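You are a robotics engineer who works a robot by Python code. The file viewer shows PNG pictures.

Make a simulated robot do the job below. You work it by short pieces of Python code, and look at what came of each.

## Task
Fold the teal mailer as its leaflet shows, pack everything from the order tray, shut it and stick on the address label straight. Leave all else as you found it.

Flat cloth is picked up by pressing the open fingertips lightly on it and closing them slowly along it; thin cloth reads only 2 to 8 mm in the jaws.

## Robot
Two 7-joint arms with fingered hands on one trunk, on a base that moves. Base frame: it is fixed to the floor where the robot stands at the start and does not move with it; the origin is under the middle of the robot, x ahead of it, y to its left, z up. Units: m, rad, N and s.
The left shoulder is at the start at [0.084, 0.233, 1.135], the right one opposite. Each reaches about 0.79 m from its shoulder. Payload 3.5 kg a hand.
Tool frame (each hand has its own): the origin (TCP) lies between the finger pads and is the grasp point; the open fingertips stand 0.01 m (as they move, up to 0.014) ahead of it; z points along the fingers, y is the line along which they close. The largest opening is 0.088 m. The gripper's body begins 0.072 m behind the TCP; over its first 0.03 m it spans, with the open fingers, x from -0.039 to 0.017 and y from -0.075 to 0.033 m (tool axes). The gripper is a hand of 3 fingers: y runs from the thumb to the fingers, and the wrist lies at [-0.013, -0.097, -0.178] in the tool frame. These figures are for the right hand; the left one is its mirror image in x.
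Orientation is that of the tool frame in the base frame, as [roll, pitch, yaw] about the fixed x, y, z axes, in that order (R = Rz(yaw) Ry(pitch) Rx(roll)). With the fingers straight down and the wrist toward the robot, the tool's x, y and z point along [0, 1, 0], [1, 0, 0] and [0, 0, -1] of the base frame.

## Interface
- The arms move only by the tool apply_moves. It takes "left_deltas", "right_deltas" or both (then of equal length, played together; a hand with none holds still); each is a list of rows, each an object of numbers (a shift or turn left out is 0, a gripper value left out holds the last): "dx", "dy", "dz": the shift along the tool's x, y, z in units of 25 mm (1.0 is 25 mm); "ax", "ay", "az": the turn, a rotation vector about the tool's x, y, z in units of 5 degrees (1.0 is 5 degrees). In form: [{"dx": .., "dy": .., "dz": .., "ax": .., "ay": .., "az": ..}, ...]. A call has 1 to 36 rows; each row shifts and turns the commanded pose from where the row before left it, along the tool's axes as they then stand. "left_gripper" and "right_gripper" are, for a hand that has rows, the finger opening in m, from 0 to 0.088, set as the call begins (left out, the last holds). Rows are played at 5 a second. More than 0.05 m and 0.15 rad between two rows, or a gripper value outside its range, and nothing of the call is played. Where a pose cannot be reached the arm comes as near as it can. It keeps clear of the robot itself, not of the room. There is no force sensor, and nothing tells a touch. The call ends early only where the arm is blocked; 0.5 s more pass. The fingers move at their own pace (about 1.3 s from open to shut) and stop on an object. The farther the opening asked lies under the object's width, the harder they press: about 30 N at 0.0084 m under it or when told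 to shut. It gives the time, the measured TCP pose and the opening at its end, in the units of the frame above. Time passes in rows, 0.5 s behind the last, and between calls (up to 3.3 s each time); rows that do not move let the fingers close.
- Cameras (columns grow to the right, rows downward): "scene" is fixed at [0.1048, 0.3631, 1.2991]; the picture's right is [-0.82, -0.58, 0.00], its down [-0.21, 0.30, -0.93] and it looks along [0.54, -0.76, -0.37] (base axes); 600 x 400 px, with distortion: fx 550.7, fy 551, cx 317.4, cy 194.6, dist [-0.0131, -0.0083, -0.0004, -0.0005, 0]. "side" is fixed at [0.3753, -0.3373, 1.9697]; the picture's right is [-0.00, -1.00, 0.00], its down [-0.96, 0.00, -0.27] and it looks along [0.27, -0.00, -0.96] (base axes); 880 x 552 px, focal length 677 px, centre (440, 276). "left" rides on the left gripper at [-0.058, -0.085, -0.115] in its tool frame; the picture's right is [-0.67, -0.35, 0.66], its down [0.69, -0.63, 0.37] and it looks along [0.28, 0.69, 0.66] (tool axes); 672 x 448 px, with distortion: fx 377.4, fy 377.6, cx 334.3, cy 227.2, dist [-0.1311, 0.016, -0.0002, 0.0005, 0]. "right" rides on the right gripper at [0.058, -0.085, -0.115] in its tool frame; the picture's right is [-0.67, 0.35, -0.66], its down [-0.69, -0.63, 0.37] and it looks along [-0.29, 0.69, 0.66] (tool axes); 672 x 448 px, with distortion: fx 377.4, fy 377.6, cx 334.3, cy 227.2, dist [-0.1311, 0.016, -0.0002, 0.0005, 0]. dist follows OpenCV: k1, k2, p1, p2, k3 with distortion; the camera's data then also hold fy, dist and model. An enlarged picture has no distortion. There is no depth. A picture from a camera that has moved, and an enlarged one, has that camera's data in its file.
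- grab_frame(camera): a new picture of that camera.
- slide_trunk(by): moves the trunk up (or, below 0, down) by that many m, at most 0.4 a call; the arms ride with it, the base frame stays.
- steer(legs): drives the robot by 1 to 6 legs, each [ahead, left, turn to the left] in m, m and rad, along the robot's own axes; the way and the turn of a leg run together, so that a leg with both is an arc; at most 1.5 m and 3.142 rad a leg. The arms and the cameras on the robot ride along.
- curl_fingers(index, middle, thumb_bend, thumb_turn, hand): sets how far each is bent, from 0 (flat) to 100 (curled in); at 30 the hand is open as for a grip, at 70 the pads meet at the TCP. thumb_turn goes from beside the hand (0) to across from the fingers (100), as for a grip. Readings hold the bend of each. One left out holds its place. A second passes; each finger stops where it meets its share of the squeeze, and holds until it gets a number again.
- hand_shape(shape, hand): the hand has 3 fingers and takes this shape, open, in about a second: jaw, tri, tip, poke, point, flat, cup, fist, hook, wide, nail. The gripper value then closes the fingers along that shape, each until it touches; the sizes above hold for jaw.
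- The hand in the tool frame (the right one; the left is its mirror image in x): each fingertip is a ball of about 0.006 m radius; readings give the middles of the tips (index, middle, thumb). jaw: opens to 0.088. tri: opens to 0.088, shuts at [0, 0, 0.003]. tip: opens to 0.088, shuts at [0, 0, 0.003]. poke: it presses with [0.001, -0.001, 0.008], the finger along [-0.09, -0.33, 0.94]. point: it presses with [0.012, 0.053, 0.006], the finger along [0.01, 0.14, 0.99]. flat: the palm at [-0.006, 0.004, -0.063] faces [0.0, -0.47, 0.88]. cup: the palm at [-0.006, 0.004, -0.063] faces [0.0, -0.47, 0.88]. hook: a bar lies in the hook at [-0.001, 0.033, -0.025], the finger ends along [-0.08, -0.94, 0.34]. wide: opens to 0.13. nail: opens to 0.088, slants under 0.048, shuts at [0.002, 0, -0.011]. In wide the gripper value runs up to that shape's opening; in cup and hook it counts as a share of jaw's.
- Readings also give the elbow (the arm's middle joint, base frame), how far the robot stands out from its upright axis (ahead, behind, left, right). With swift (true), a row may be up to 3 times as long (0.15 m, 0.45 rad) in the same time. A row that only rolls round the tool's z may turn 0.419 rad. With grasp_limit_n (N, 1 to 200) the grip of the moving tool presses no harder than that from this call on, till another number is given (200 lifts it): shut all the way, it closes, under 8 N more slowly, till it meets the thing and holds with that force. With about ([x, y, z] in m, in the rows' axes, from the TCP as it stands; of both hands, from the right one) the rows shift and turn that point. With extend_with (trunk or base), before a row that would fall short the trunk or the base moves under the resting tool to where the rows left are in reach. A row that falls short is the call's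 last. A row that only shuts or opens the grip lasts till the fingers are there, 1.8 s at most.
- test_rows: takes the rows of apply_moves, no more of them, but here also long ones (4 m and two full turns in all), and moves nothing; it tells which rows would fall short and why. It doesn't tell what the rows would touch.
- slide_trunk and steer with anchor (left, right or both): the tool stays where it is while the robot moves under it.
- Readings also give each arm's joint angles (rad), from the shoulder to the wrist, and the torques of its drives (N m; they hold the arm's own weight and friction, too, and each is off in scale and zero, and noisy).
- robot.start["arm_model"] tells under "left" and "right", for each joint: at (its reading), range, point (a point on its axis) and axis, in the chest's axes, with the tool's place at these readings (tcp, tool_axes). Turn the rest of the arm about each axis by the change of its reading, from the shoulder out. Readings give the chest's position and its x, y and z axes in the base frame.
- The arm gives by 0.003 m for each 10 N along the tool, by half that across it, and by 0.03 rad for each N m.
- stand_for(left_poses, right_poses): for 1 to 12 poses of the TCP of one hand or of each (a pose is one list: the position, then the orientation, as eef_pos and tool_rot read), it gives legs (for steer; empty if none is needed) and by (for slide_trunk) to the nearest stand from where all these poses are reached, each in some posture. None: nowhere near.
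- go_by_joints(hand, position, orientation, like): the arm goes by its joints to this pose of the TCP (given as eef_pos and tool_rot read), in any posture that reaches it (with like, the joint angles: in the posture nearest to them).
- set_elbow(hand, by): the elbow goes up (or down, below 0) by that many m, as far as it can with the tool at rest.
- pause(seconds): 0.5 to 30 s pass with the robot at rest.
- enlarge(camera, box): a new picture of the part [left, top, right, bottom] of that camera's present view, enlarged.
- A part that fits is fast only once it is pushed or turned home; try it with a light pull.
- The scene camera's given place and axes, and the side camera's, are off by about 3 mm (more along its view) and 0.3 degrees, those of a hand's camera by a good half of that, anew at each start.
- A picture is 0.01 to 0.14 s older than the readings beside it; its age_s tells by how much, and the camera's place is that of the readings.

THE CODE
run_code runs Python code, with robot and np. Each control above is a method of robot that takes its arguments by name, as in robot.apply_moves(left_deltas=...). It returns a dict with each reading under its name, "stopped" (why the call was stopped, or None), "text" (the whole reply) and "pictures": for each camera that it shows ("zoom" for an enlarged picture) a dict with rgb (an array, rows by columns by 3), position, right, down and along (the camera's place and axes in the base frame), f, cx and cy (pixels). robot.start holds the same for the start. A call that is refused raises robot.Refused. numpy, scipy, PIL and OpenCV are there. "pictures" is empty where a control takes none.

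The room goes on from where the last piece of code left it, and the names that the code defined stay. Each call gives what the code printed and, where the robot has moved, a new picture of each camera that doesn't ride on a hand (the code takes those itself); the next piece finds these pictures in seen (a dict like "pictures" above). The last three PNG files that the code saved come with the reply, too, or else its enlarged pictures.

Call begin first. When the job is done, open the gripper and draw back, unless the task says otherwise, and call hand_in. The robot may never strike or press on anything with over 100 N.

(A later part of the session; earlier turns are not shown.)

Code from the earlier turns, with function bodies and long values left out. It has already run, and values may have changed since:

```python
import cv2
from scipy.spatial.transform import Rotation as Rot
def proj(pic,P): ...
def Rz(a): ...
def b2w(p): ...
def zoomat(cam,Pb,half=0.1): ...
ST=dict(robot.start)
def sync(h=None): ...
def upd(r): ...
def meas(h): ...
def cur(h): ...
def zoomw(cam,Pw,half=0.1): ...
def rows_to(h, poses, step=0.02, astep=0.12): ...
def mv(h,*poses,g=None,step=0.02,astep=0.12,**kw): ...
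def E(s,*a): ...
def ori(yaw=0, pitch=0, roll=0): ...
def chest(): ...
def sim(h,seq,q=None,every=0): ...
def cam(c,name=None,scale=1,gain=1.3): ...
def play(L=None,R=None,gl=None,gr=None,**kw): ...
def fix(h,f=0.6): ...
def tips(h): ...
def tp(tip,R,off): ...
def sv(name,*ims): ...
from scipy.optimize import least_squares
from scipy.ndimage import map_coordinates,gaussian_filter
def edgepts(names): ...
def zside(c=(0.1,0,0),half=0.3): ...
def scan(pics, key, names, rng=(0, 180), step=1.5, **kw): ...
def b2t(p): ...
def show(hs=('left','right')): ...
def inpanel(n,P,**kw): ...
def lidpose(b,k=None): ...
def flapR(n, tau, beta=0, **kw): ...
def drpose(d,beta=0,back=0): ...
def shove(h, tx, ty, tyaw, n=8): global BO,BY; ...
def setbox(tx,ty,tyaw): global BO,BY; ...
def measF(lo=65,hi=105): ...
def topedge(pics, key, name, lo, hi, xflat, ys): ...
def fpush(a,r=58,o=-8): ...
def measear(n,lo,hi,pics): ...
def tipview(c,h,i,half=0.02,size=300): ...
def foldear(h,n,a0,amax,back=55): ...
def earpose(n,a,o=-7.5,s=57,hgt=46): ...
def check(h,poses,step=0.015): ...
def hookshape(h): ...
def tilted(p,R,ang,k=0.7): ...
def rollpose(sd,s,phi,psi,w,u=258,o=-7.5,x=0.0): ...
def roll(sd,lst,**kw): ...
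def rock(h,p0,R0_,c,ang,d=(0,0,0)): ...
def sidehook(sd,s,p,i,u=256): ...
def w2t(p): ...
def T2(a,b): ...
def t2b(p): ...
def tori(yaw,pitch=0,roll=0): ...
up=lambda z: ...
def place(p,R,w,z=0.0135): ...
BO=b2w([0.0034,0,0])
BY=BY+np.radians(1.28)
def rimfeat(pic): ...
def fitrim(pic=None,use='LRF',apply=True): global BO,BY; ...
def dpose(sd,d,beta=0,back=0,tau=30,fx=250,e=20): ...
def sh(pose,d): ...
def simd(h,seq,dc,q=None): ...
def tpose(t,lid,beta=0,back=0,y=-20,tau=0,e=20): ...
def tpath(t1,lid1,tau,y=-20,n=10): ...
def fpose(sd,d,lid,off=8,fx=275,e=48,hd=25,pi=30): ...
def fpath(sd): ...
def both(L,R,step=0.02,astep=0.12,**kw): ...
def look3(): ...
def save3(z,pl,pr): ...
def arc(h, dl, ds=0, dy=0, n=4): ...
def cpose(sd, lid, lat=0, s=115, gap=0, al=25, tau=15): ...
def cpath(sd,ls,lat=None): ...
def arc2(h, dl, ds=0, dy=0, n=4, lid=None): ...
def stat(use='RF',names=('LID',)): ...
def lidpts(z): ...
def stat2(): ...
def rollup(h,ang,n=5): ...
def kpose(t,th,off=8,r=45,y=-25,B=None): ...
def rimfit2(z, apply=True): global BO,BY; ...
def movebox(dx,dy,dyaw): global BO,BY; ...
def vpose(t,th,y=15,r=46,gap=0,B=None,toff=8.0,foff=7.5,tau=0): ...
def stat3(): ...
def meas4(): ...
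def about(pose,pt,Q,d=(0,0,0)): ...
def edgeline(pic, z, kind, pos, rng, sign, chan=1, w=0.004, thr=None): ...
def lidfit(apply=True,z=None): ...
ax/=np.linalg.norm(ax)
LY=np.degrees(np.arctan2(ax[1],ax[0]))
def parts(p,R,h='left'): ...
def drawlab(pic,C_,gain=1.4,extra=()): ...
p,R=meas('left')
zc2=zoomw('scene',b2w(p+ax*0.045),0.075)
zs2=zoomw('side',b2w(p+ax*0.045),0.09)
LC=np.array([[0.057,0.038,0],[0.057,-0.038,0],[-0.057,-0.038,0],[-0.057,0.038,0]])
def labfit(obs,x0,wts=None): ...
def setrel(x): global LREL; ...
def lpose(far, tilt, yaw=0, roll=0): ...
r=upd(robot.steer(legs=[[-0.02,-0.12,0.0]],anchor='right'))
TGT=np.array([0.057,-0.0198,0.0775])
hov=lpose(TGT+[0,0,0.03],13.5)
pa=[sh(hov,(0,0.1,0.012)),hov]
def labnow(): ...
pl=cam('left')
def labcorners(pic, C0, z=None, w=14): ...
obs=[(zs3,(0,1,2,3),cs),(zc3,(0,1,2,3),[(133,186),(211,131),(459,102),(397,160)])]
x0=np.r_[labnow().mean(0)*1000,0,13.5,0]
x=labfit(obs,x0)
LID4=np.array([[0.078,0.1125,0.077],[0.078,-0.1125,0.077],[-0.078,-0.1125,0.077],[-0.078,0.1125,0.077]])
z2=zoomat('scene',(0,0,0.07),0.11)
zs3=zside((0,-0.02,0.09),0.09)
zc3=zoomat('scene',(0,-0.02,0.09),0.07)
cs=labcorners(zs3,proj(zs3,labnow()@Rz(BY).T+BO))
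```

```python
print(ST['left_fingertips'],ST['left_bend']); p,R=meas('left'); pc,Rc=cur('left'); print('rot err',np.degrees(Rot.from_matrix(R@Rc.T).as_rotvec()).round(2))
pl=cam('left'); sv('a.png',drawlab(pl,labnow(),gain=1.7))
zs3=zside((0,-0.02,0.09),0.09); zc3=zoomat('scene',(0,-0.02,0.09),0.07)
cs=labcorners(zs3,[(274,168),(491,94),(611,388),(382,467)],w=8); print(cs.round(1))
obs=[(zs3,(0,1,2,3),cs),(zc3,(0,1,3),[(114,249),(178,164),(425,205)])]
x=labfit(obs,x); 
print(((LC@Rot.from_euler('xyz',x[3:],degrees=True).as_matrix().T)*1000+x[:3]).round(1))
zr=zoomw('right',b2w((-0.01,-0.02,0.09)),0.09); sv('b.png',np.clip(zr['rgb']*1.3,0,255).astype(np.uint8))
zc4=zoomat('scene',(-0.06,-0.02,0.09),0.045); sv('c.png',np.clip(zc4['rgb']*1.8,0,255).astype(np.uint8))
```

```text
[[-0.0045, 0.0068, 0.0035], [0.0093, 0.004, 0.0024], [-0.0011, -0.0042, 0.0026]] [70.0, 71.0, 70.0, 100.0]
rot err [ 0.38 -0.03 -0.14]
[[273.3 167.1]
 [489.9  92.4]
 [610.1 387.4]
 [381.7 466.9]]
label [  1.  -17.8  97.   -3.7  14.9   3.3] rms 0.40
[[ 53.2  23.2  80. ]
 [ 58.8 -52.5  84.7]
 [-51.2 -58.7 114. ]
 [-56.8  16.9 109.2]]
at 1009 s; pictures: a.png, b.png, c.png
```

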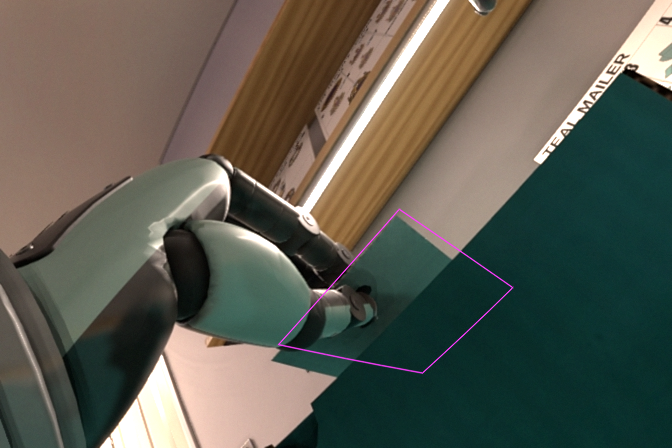

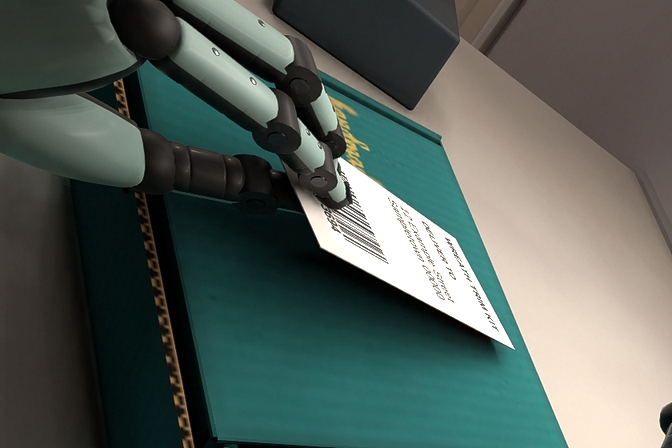

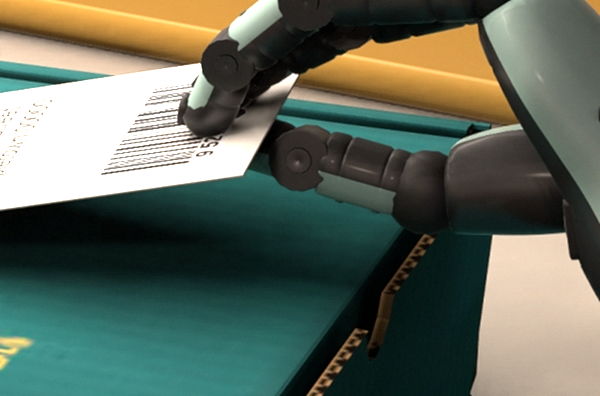

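```python
setrel(x)
def labmeas(show_=False):
    global x
    zs_=zside((0,-0.02,0.09),0.09); zc_=zoomat('scene',(0,-0.02,0.09),0.07)
    # coarse corners from the bright blob in the top view
    def blob(pic,thr):
        m=(np.asarray(pic['rgb'])[...,0]>thr).astype(np.uint8); roi=np.zeros_like(m)
        W=np.array([[0.075,0.035,0.078],[0.075,-0.075,0.078],[-0.075,-0.075,0.11],[-0.075,0.035,0.11]])@Rz(BY).T+BO
        cv2.fillConvexPoly(roi,proj(pic,W).astype(np.int32),1); m&=roi; m=cv2.morphologyEx(m,cv2.MORPH_OPEN,np.ones((3,3),np.uint8))
        n,l,st,_=cv2.connectedComponentsWithStats(m); k=1+st[1:,4].argmax(); return np.argwhere(l==k)[:,::-1]
    B_=blob(zs_,150); C0=proj(zs_,labnow()@Rz(BY).T+BO); c=C0.mean(0); e1=(C0[0]+C0[1]-C0[2]-C0[3]); e2=(C0[0]-C0[1]-C0[2]+C0[3]); e1/=np.linalg.norm(e1); e2/=np.linalg.norm(e2)
    C1=[B_[((B_-c)@(a*e1+b*e2)).argmax()] for a,b in ((1,1),(1,-1),(-1,-1),(-1,1))]
    cs_=labcorners(zs_,C1,w=7)
    x1=labfit([(zs_,(0,1,2,3),cs_)],np.r_[labnow().mean(0)*1000,0,13.5,0]) if False else None
    return zs_,zc_,cs_
mv('left',lpose(TGT+[0,0,0.008],13.5),step=0.003,astep=0.03); show(['left']); print(ST['left_fingertips'])
zs3,zc3,cs=labmeas(); print(cs.round(1))
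for i in range(3):
    upd(robot.pause(seconds=1.5)); zs3,zc3,cs=labmeas(); print(cs.round(1).tolist(),ST['left_fingertips'])
sv('a.png',drawlab(zs3,labnow())); sv('c.png',drawlab(zc3,labnow()))
```

```text
[ 1.7 -1.4 47.4] [[ 0.021  0.988  0.154]
 [-0.058 -0.152  0.987]
 [ 0.998 -0.029  0.054]]
left p [-44.5 -20.7 109.8] err [ 0.4 -0.4  1.3] w 0.0001 elbT [-0.47  0.13  0.09] q [ 0.03  0.07 -0.61  1.6   0.61  0.83 -1.28]
[[-0.0051, 0.0053, 0.0025], [0.0093, 0.004, 0.0024], [-0.0011, -0.0042, 0.0026]]
[[292.8 143.1]
 [515.9  94.6]
 [612.6 400.5]
 [378.1 453.9]]
[[294.1, 140.6], [517.5, 92.9], [613.0, 400.2], [378.4, 452.7]] [[-0.0051, 0.0053, 0.0025], [0.0093, 0.004, 0.0024], [-0.0011, -0.0042, 0.0026]]
[[294.1, 140.6], [517.5, 92.9], [613.0, 400.3], [378.4, 452.8]] [[-0.0051, 0.0053, 0.0025], [0.0093, 0.004, 0.0024], [-0.0011, -0.0042, 0.0026]]
[[293.6, 138.6], [517.3, 93.3], [611.4, 400.9], [376.6, 451.1]] [[-0.0055, 0.0056, 0.0024], [0.0092, 0.0051, 0.003], [0.0001, -0.0035, 0.0031]]
at 1014 s; pictures: scene, side, a.png, c.png
```

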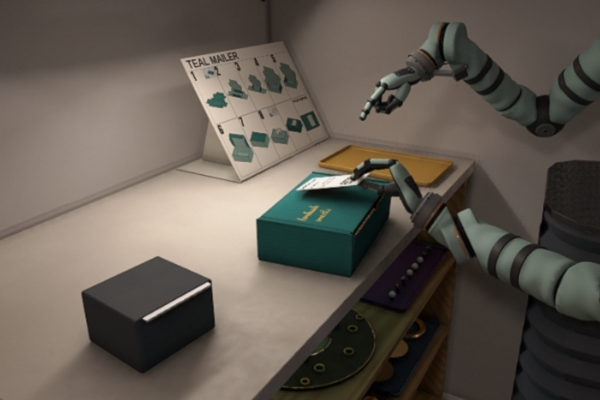

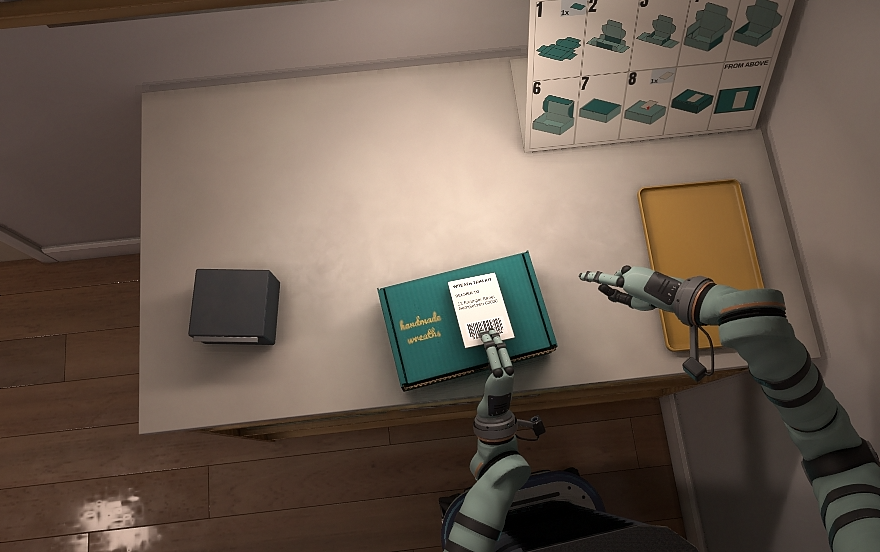

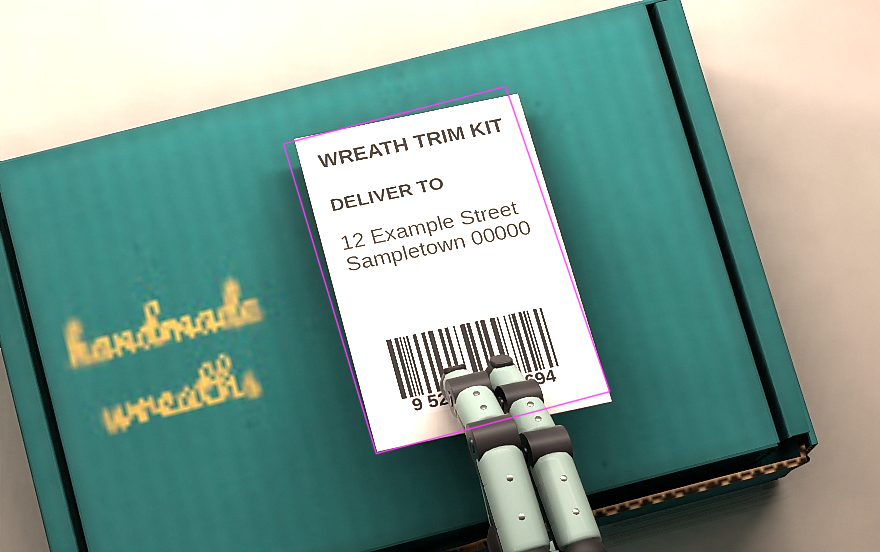

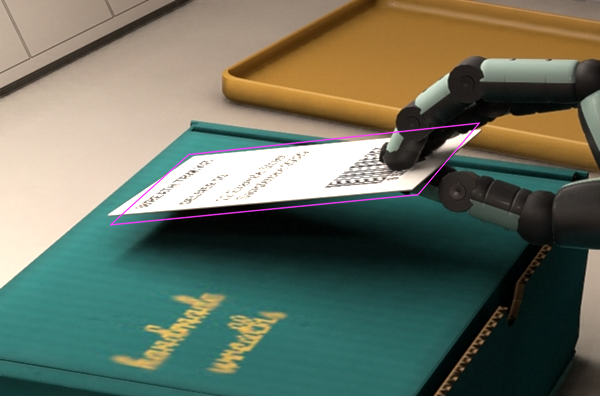

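```python
def labfull(upd_=True):
    global x
    zs_,zc_,cs_=labmeas()
    # scene: far-left, far-right and near-left corners from the bright blob
    m=(np.asarray(zc_['rgb'])[...,0]>140).astype(np.uint8); C0=proj(zc_,labnow()@Rz(BY).T+BO)
    roi=np.zeros_like(m); cv2.fillConvexPoly(roi,cv2.convexHull(np.vstack([C0+d for d in ((-22,-25),(22,-25),(22,28),(-22,28))]).astype(np.int32)),1)
    m=cv2.morphologyEx(m&roi,cv2.MORPH_OPEN,np.ones((2,2),np.uint8)); n,l,st,_=cv2.connectedComponentsWithStats(m); k=1+st[1:,4].argmax(); B_=np.argwhere(l==k)[:,::-1]
    def ext(i):
        a=C0[i]-C0[i-1]; b=C0[i]-C0[(i+1)%4]; d=a/np.linalg.norm(a)+b/np.linalg.norm(b); return B_[(B_@d).argmax()]
    cc=np.array([ext(i) for i in (0,1,3)],float)-0.5
    x=labfit([(zs_,(0,1,2,3),cs_),(zc_,(0,1,3),cc)],np.r_[labnow().mean(0)*1000,0,13.5,0],wts=(1,1))
    P=LC@Rot.from_euler('xyz',x[3:],degrees=True).as_matrix().T+x[:3]/1000; print((P*1000).round(1).tolist())
    if upd_: setrel(x)
    sv('a.png',drawlab(zs_,P)); sv('c.png',drawlab(zc_,P))
    return P
def goto_lab(far,tilt,**kw):
    # relative move: measured label pose -> wanted label pose
    pm,Rm=meas('left'); pc,Rc=cur('left'); p1,R1=lpose(far,tilt,**kw)
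    mv('left',(pc+(p1-pm),R1@Rm.T@Rc),step=0.002,astep=0.02)
P=labfull()
goto_lab(TGT+[0,0,0.0045],13.5); upd(robot.pause(seconds=1.0)); show(['left'])
P=labfull()
```

```text
label [  1.7 -21.9 100.    2.9  13.1  -1.4] rms 0.35
[[58.6, 14.7, 89.0], [55.9, -61.2, 85.3], [-55.1, -58.4, 111.0], [-52.4, 17.4, 114.8]]
[-0.2 -1.5 47. ] [[-0.007  0.995  0.095]
 [-0.051 -0.095  0.994]
 [ 0.999  0.003  0.052]]
left p [-45.2 -19.1 105.5] err [-0.2  0.3  1.4] w 0.0001 elbT [-0.47  0.12  0.09] q [ 0.02  0.04 -0.61  1.58  0.6   0.87 -1.29]
label [  1.1 -20.6  95.5   0.4  13.7  -0.1] rms 0.51
[[56.6, 17.3, 82.2], [56.3, -58.7, 81.7], [-54.4, -58.5, 108.8], [-54.1, 17.5, 109.3]]
[-1.5 -0.8 47.3] [[-0.007  0.995  0.095]
 [-0.046 -0.095  0.994]
 [ 0.999  0.002  0.047]]
at 1017 s; pictures: scene, side, a.png, c.png
```

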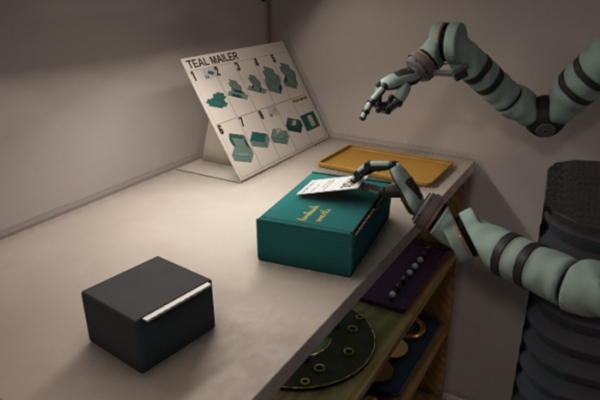

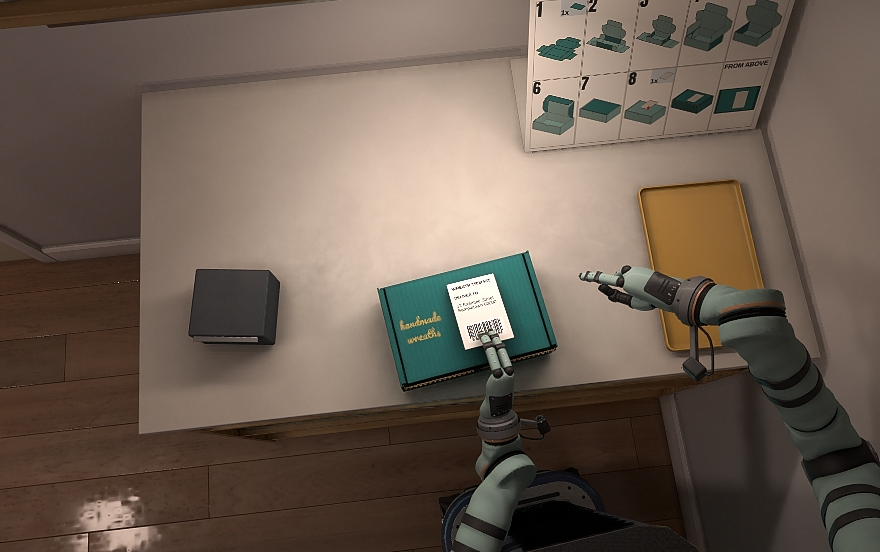

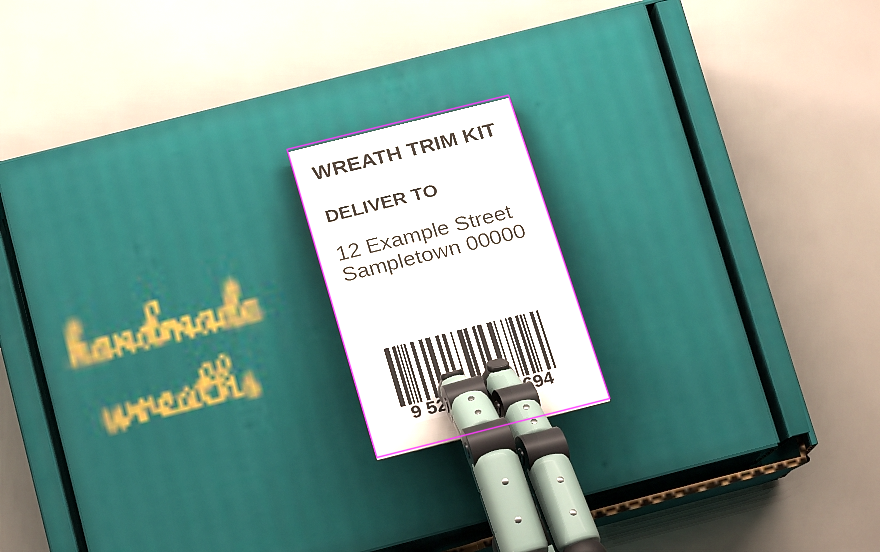

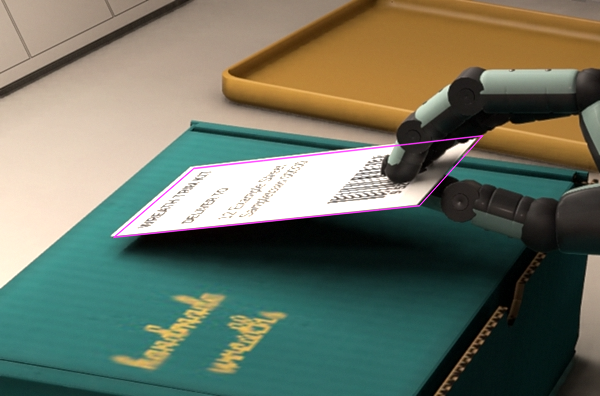

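```python
goto_lab(TGT+[0,0,-0.0012],15.0); upd(robot.pause(seconds=1.0)); show(['left'])
P=labfull()
zr=zoomw('right',b2w((-0.01,-0.02,0.085)),0.085); sv('b.png',np.clip(zr['rgb']*1.5,0,255).astype(np.uint8))
```

```text
left p [-43.6 -18.5 101.6] err [0.3 0.3 0.9] w 0.0001 elbT [-0.47  0.12  0.09] q [ 0.02  0.02 -0.6   1.57  0.61  0.86 -1.29]
label [  2.7 -19.3  91.2  -0.   14.7   0.1] rms 0.34
[[57.8, 18.8, 76.7], [57.9, -57.2, 76.8], [-52.4, -57.4, 105.7], [-52.5, 18.6, 105.6]]
[-1.2 -0.6 47.4] [[-0.012  0.995  0.096]
 [-0.049 -0.096  0.994]
 [ 0.999  0.007  0.05 ]]
at 1018 s; pictures: scene, side, a.png, c.png, b.png
```

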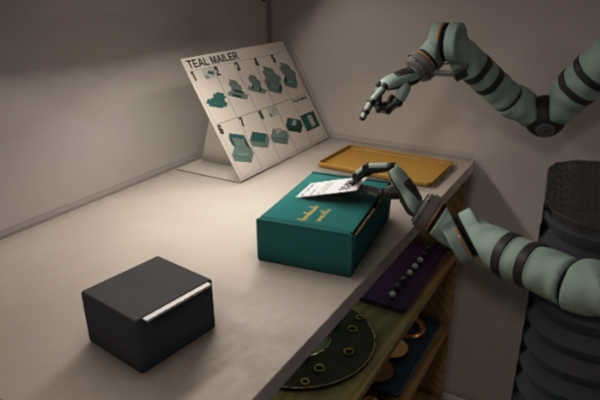

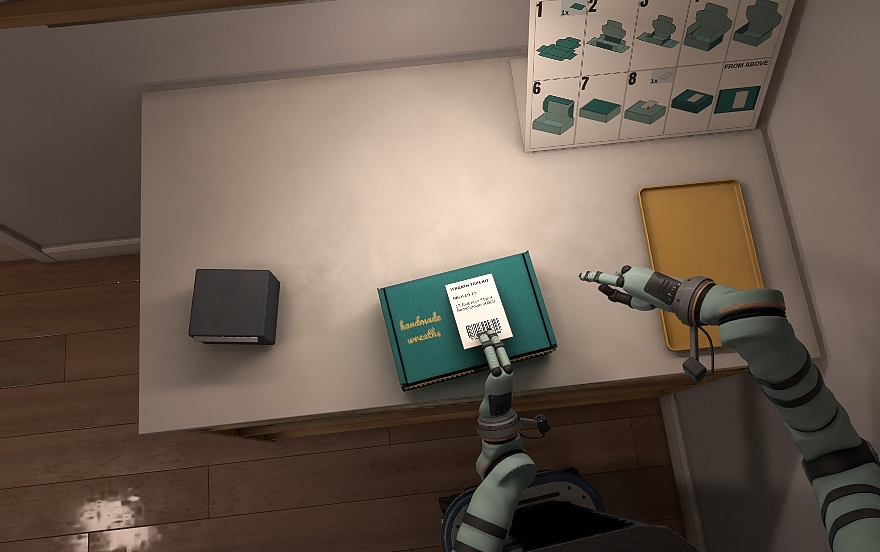

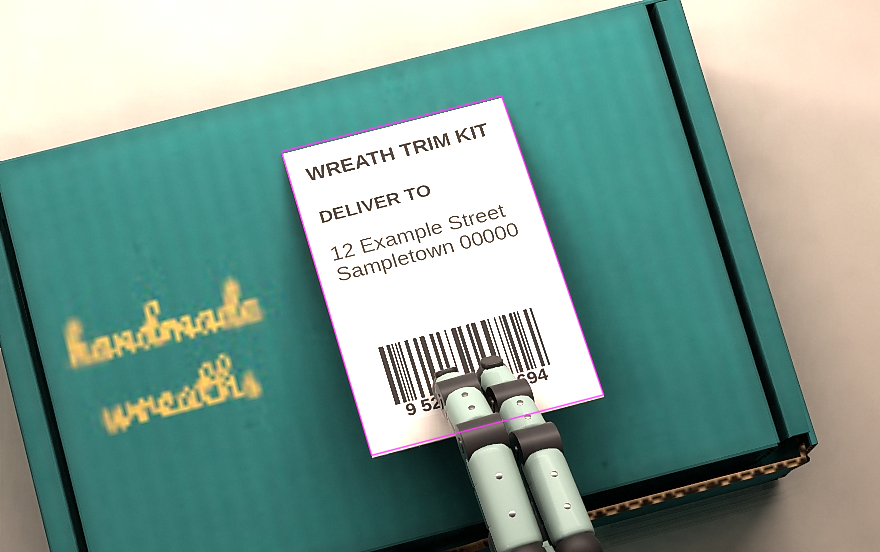

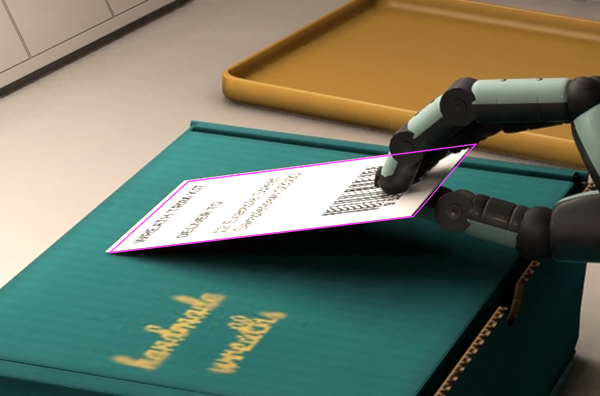

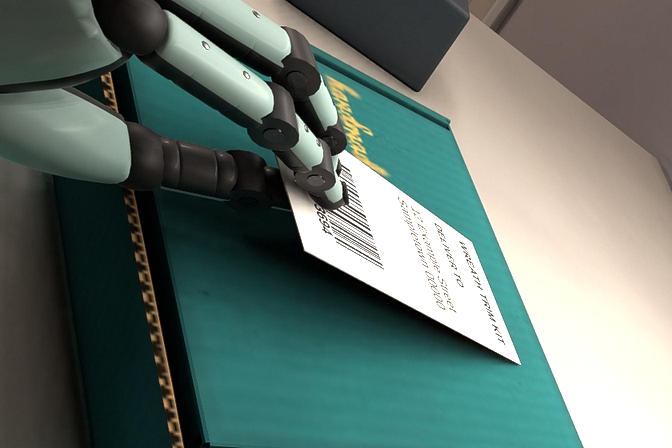

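```python
PR=np.array(ST['right_fingertips'][0]); print(ST['right_fingertips'])
RP=ori(55,20); FP=np.array([0.0505,-0.0195,0.0853])
pa=[tp(FP+[0,-0.08,0.07],RP,PR),tp(FP+[0,0,0.03],RP,PR)]
sim('right',rows_to('right',pa+[tp(FP,RP,PR)])); check('right',pa+[tp(FP,RP,PR)])
fix('right'); mv('right',*pa); fix('right'); mv('right',tp(FP+[0,0,0.007],RP,PR),step=0.005)
show(); print((tips('right')*1000).round(1))
zs_=zside((0,-0.02,0.09),0.09); zc_=zoomat('scene',(0.04,-0.02,0.085),0.04)
sv('a.png',drawlab(zs_,P,extra=tips('right')[:1])); sv('c.png',drawlab(zc_,P,extra=tips('right')[:1]))
zr=zoomw('right',b2w(FP),0.04); sv('b.png',np.clip(zr['rgb']*1.2,0,255).astype(np.uint8))
```

```text
[[0.0121, 0.0527, 0.0003], [-0.008, -0.0057, -0.0482], [0.0145, 0.0261, -0.0224]]
right sim end q [ 0.64  0.15 -0.35  1.36  1.17 -1.12 -0.29] elb [-0.3  -0.32  0.15] wr [-0.04 -0.2   0.2 ] margin 0.55 err 0.0000 min|q6| 1.12
left p [-44.4 -18.4 100.8] err [-0.5  0.4  0.1] w 0.0001 elbT [-0.47  0.12  0.09] q [ 0.01  0.02 -0.6   1.57  0.61  0.86 -1.29]
right p [ 32.6 -68.   75.5] err [ 0.6 -0.9  0.9] w 0.0 elbT [-0.23 -0.35  0.16] q [ 0.65  0.2  -0.4   1.4   1.2  -1.1  -0.24]
[[ 50.9 -20.4  93.6]
 [ 26.6 -90.8 118.7]
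 [ 29.8 -45.8 105.3]]
at 1022 s; pictures: scene, side, a.png, c.png, b.png
```

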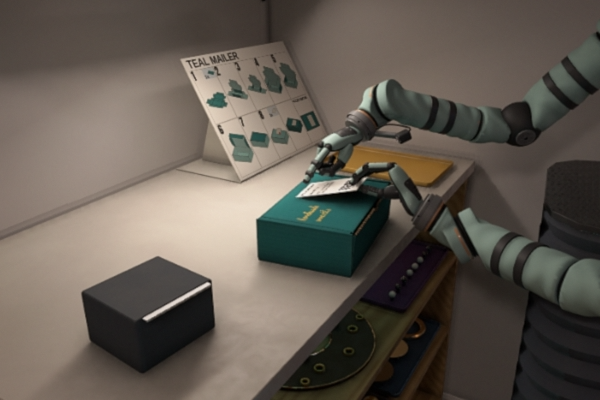

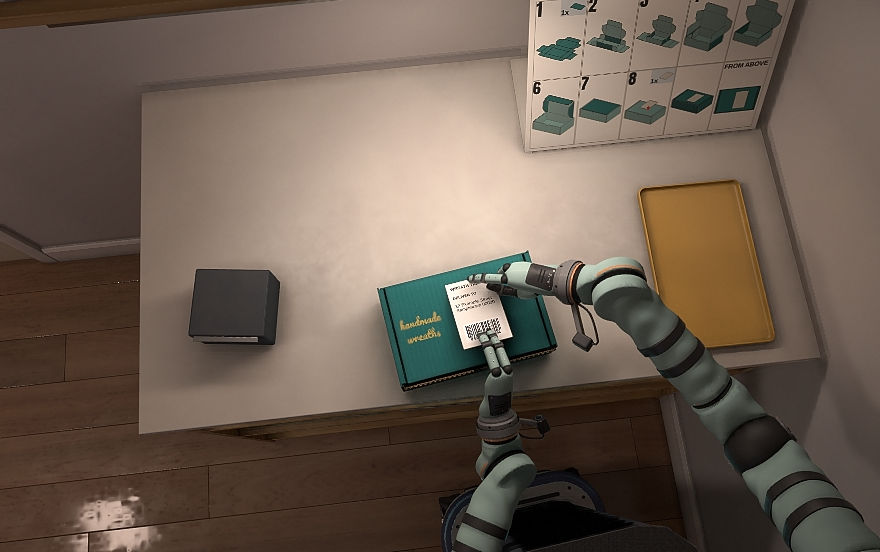

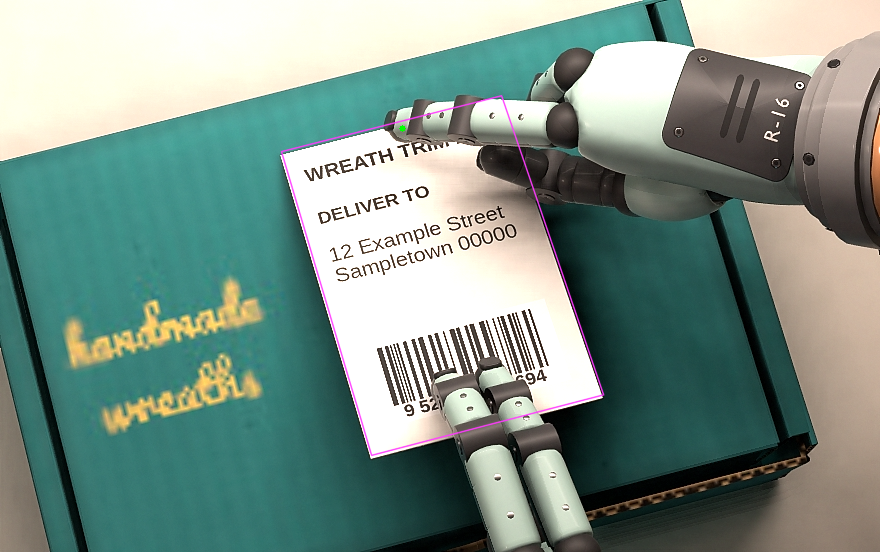

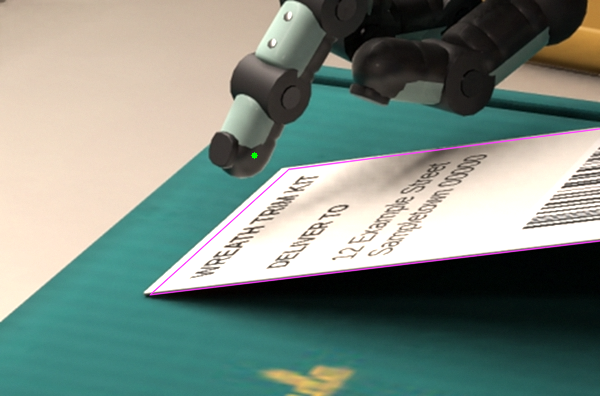

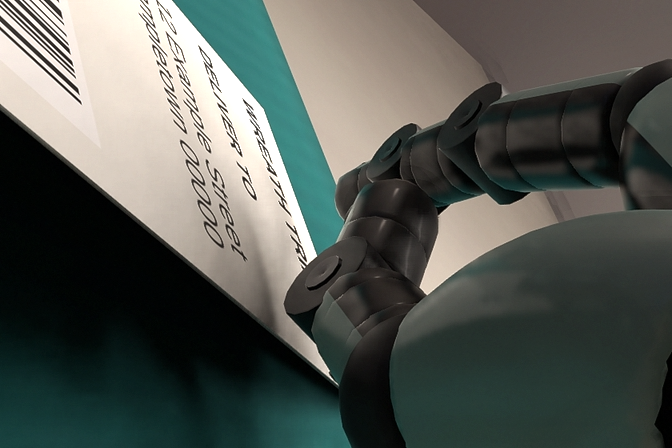

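```python
RP=ori(58,13); FP=np.array([0.048,-0.0195,0.0856])
mv('right',tp(FP+[0,0,0.006],RP,PR),astep=0.05); e=tips('right')[0]-(FP+[0,0,0.006]); print((e*1000).round(1))
mv('right',tp(FP+[0,0,0.002]-0.7*e,RP,PR),tp(FP+[0,0,-0.0018]-0.7*e,RP,PR),step=0.002)
show(); print((tips('right')*1000).round(1),ST['right_fingertips'],ST['left_fingertips'])
zs_=zside((0,-0.02,0.09),0.09); zc_=zoomat('scene',(0.04,-0.02,0.085),0.04)
sv('a.png',drawlab(zs_,P,extra=tips('right')[:1])); sv('c.png',drawlab(zc_,P,extra=tips('right')[:1]))
```

```text
[ 0.4 -1.5  0.2]
left p [-44.4 -18.3 100.8] err [-0.5  0.5  0.1] w 0.0001 elbT [-0.47  0.12  0.09] q [ 0.01  0.02 -0.6   1.57  0.61  0.86 -1.29]
right p [ 31.1 -69.7  72.4] err [ 0.4 -1.2  0.3] w 0.0 elbT [-0.22 -0.35  0.17] q [ 0.73  0.22 -0.44  1.34  1.24 -1.23 -0.17]
[[ 48.  -19.7  84. ]
 [ 29.3 -87.9 118.1]
 [ 29.2 -44.5  99.8]] [[0.0121, 0.0527, 0.0003], [-0.008, -0.0057, -0.0482], [0.015, 0.026, -0.0221]] [[-0.0055, 0.0056, 0.0024], [0.0092, 0.0051, 0.003], [0.0003, -0.0033, 0.0026]]
at 1024 s; pictures: scene, side, a.png, c.png
```

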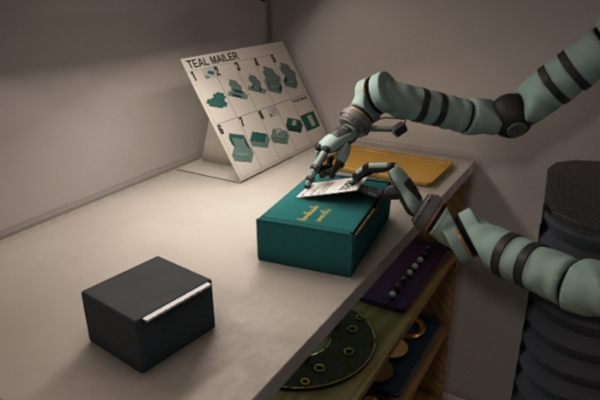

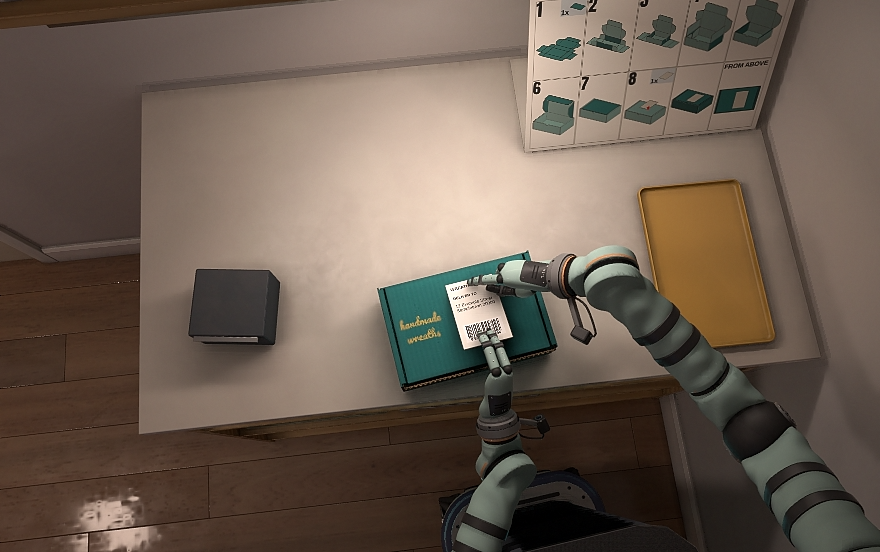

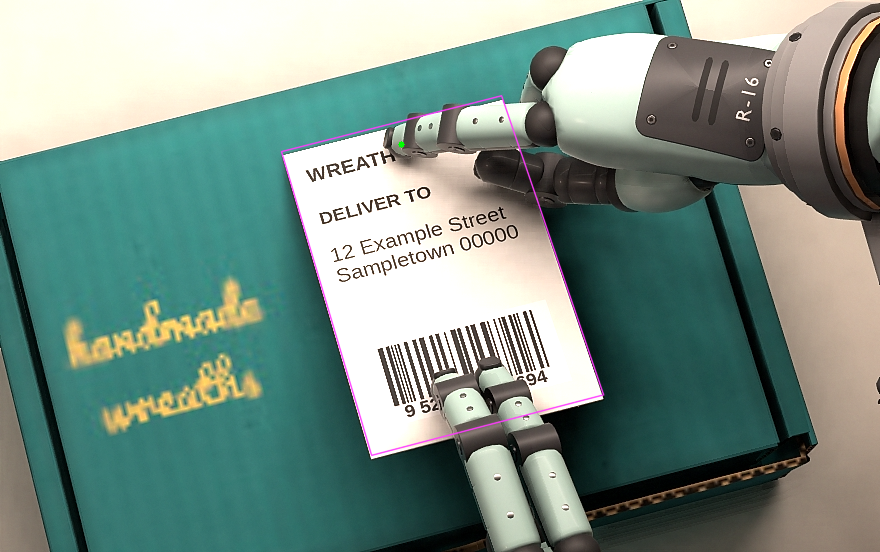

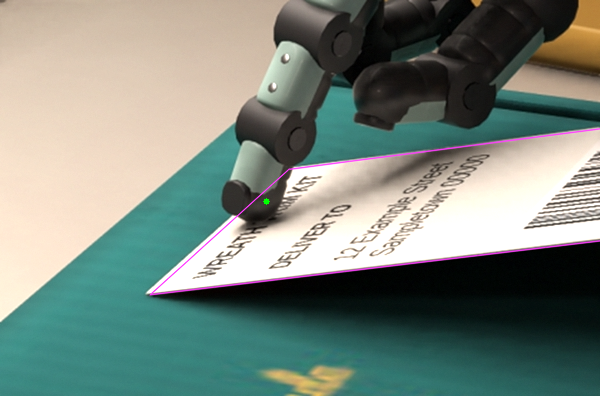

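```python
mv('right',sh(cur('right'),(0,0,-0.0017)))
print((tips('right')*1000).round(1),ST['right_fingertips'][0])
zc0=zoomat('scene',(0.04,-0.02,0.085),0.04)
upd(robot.curl_fingers(index=58,middle=58,hand='left')); print(ST['left_fingertips'],ST['left_bend'],(tips('left')*1000).round(1))
zs_=zside((0,-0.02,0.09),0.09); zc_=zoomat('scene',(0,-0.02,0.09),0.07)
sv('a.png',drawlab(zs_,P)); sv('c.png',drawlab(zc_,P)); sv('b.png',drawlab(zc0,P))
```

```text
[[ 46.4 -20.   82.7]
 [ 27.5 -88.3 116.6]
 [ 27.5 -44.8  98.5]] [0.0121, 0.0527, 0.0003]
[[-0.0046, 0.0132, 0.0024], [0.01, 0.0141, 0.0028], [-0.0009, -0.0029, 0.0024]] [64.0, 63.0, 70.0, 100.0] [[-39.4 -24.1 112.7]
 [-38.6  -9.7 114.9]
 [-42.6 -18.9  97.4]]
at 1026 s; pictures: scene, side, a.png, c.png, b.png
```

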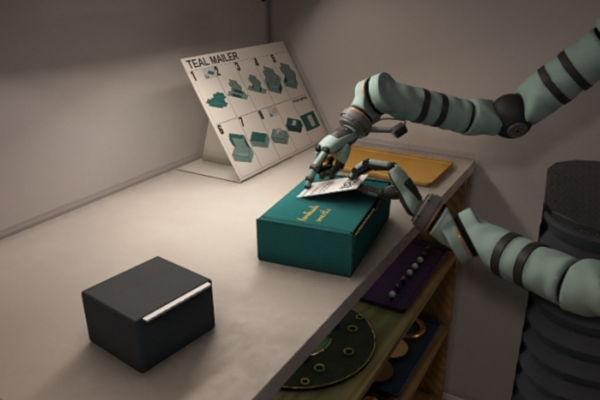

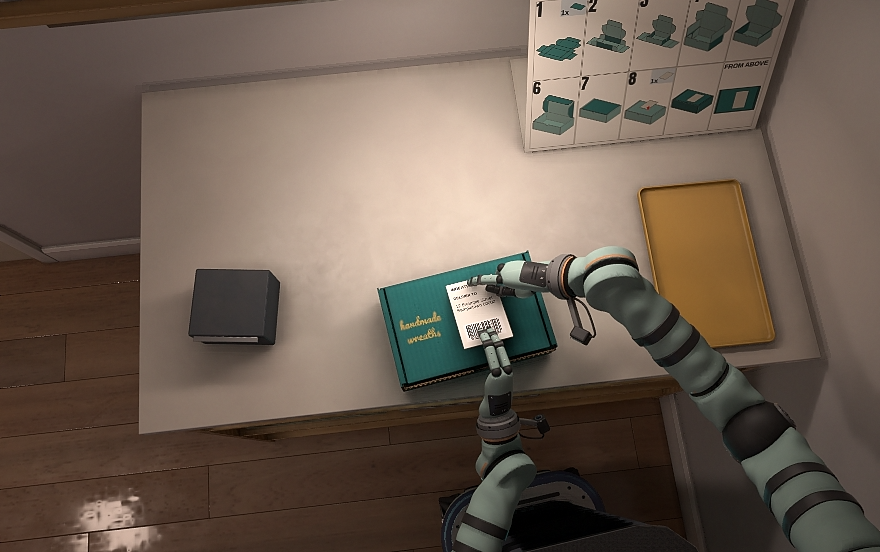

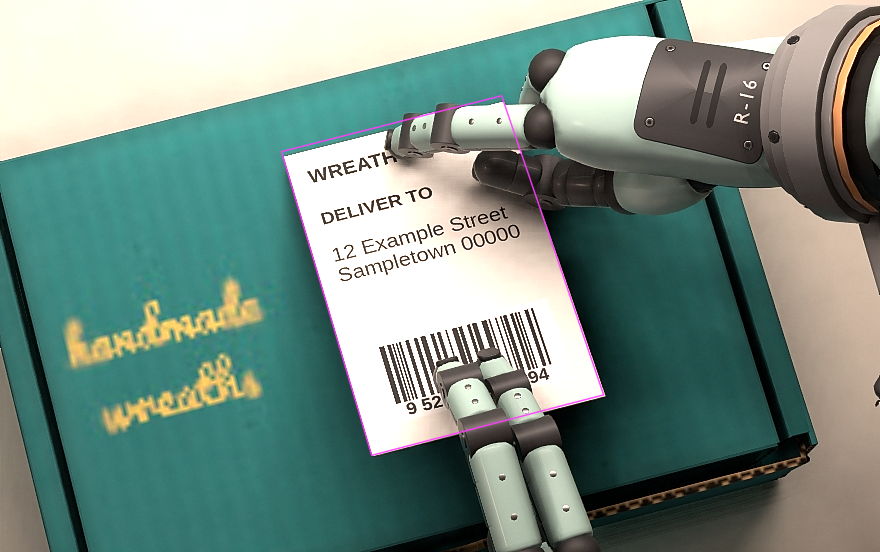

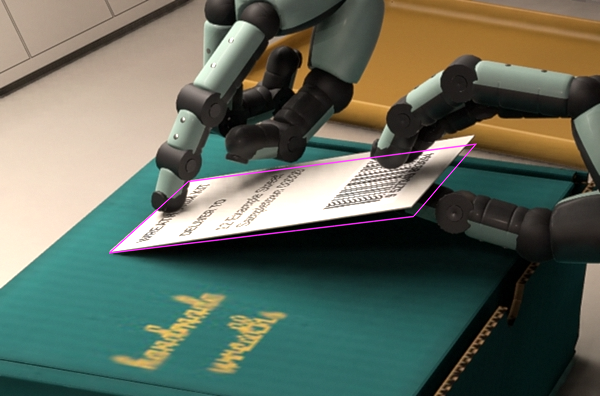

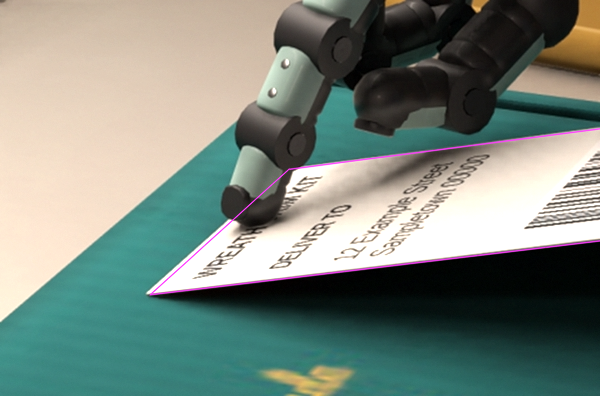

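```python
play(L=[sh(cur('left'),(-0.001*k,0,-0.0008*k)) for k in (1,2,3,4,5)],R=[sh(cur('right'),(0,0,-0.0015))]*5)
show(); print((tips('right')[0]*1000).round(1),(tips('left')[2]*1000).round(1),ST['right_fingertips'][0])
zs_=zside((0,-0.02,0.09),0.09); zc_=zoomat('scene',(0,-0.02,0.09),0.07)
sv('a.png',drawlab(zs_,P)); sv('c.png',drawlab(zc_,P))
```

```text
left p [-49.5 -19.8  98. ] err [-0.6 -1.   1.3] w 0.0094 elbT [-0.48  0.12  0.08] q [ 0.    0.03 -0.61  1.57  0.6   0.88 -1.29]
right p [ 29.  -69.5  70.1] err [-1.7 -1.   1.2] w 0.0002 elbT [-0.22 -0.35  0.17] q [ 0.73  0.21 -0.44  1.34  1.24 -1.22 -0.18]
[ 46.6 -19.5  82.6] [-47.7 -20.4  94.6] [0.0114, 0.0532, -0.0002]
at 1028 s; pictures: scene, side, a.png, c.png
```

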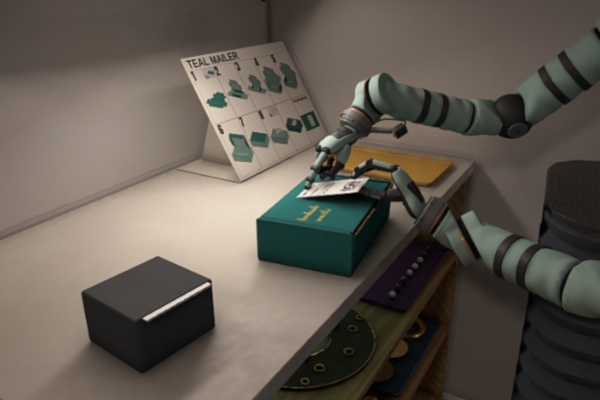

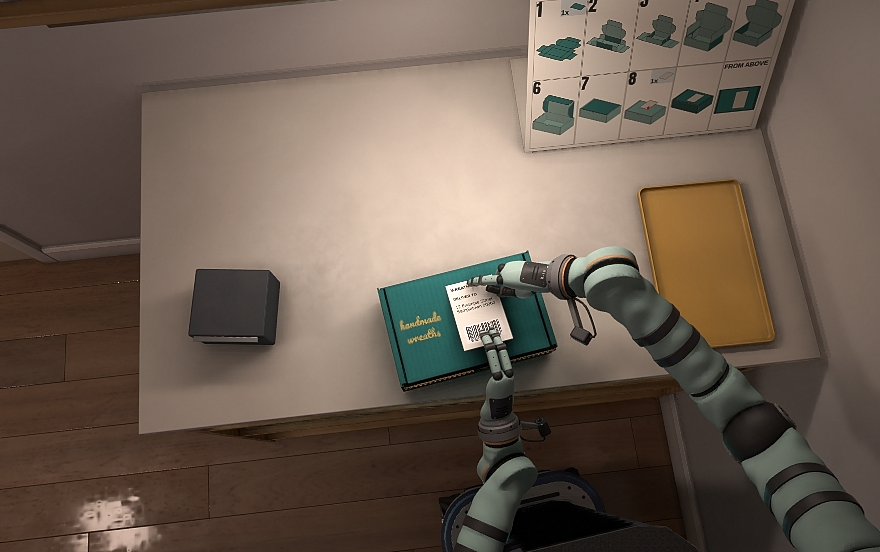

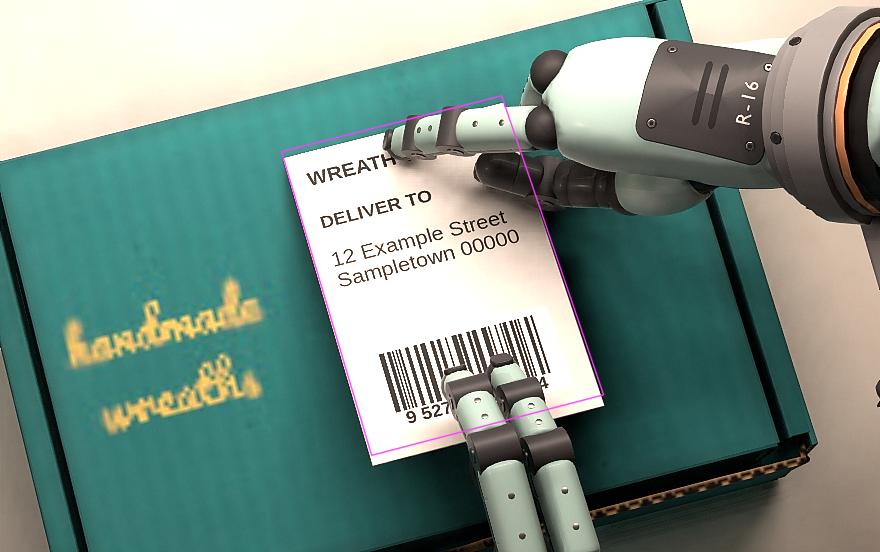

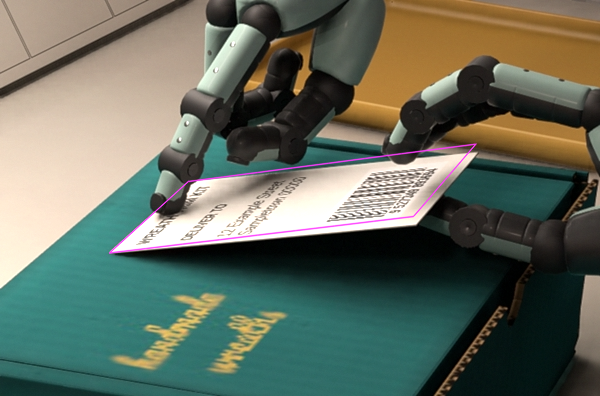

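```python
pl0=cur('left'); pr0=cur('right')
L=[sh(pl0,(-0.002*k,0,-0.0008*min(k,7))) for k in range(1,13)]
R_=[sh(pr0,(0,0,-0.0022*min(1,k/8))) for k in range(1,13)]
play(L=L,R=R_)
mv('left',sh(cur('left'),(-0.02,0,0.012)),step=0.008)
show(); print((tips('right')[0]*1000).round(1),(tips('left')[2]*1000).round(1),ST['right_fingertips'][0])
zs_=zside((0,-0.02,0.08),0.09); zc_=zoomat('scene',(0,-0.02,0.08),0.07)
PT=LC+[0,-0.0198,0.0776]
sv('a.png',drawlab(zs_,PT)); sv('c.png',drawlab(zc_,PT))
```

```text
left p [-94.3 -18.9 104.2] err [-1.4 -0.1  1.1] w 0.0089 elbT [-0.52  0.12  0.09] q [-0.13  0.04 -0.66  1.7   0.56  0.87 -1.32]
right p [ 29.9 -69.1  67.9] err [-0.8 -0.6  1.2] w 0.0806 elbT [-0.21 -0.35  0.17] q [ 0.72  0.21 -0.44  1.33  1.24 -1.21 -0.18]
[ 46.2 -19.5  80. ] [-92.5 -19.5 100.8] [0.0124, 0.0521, 0.0001]
at 1031 s; pictures: scene, side, a.png, c.png
```

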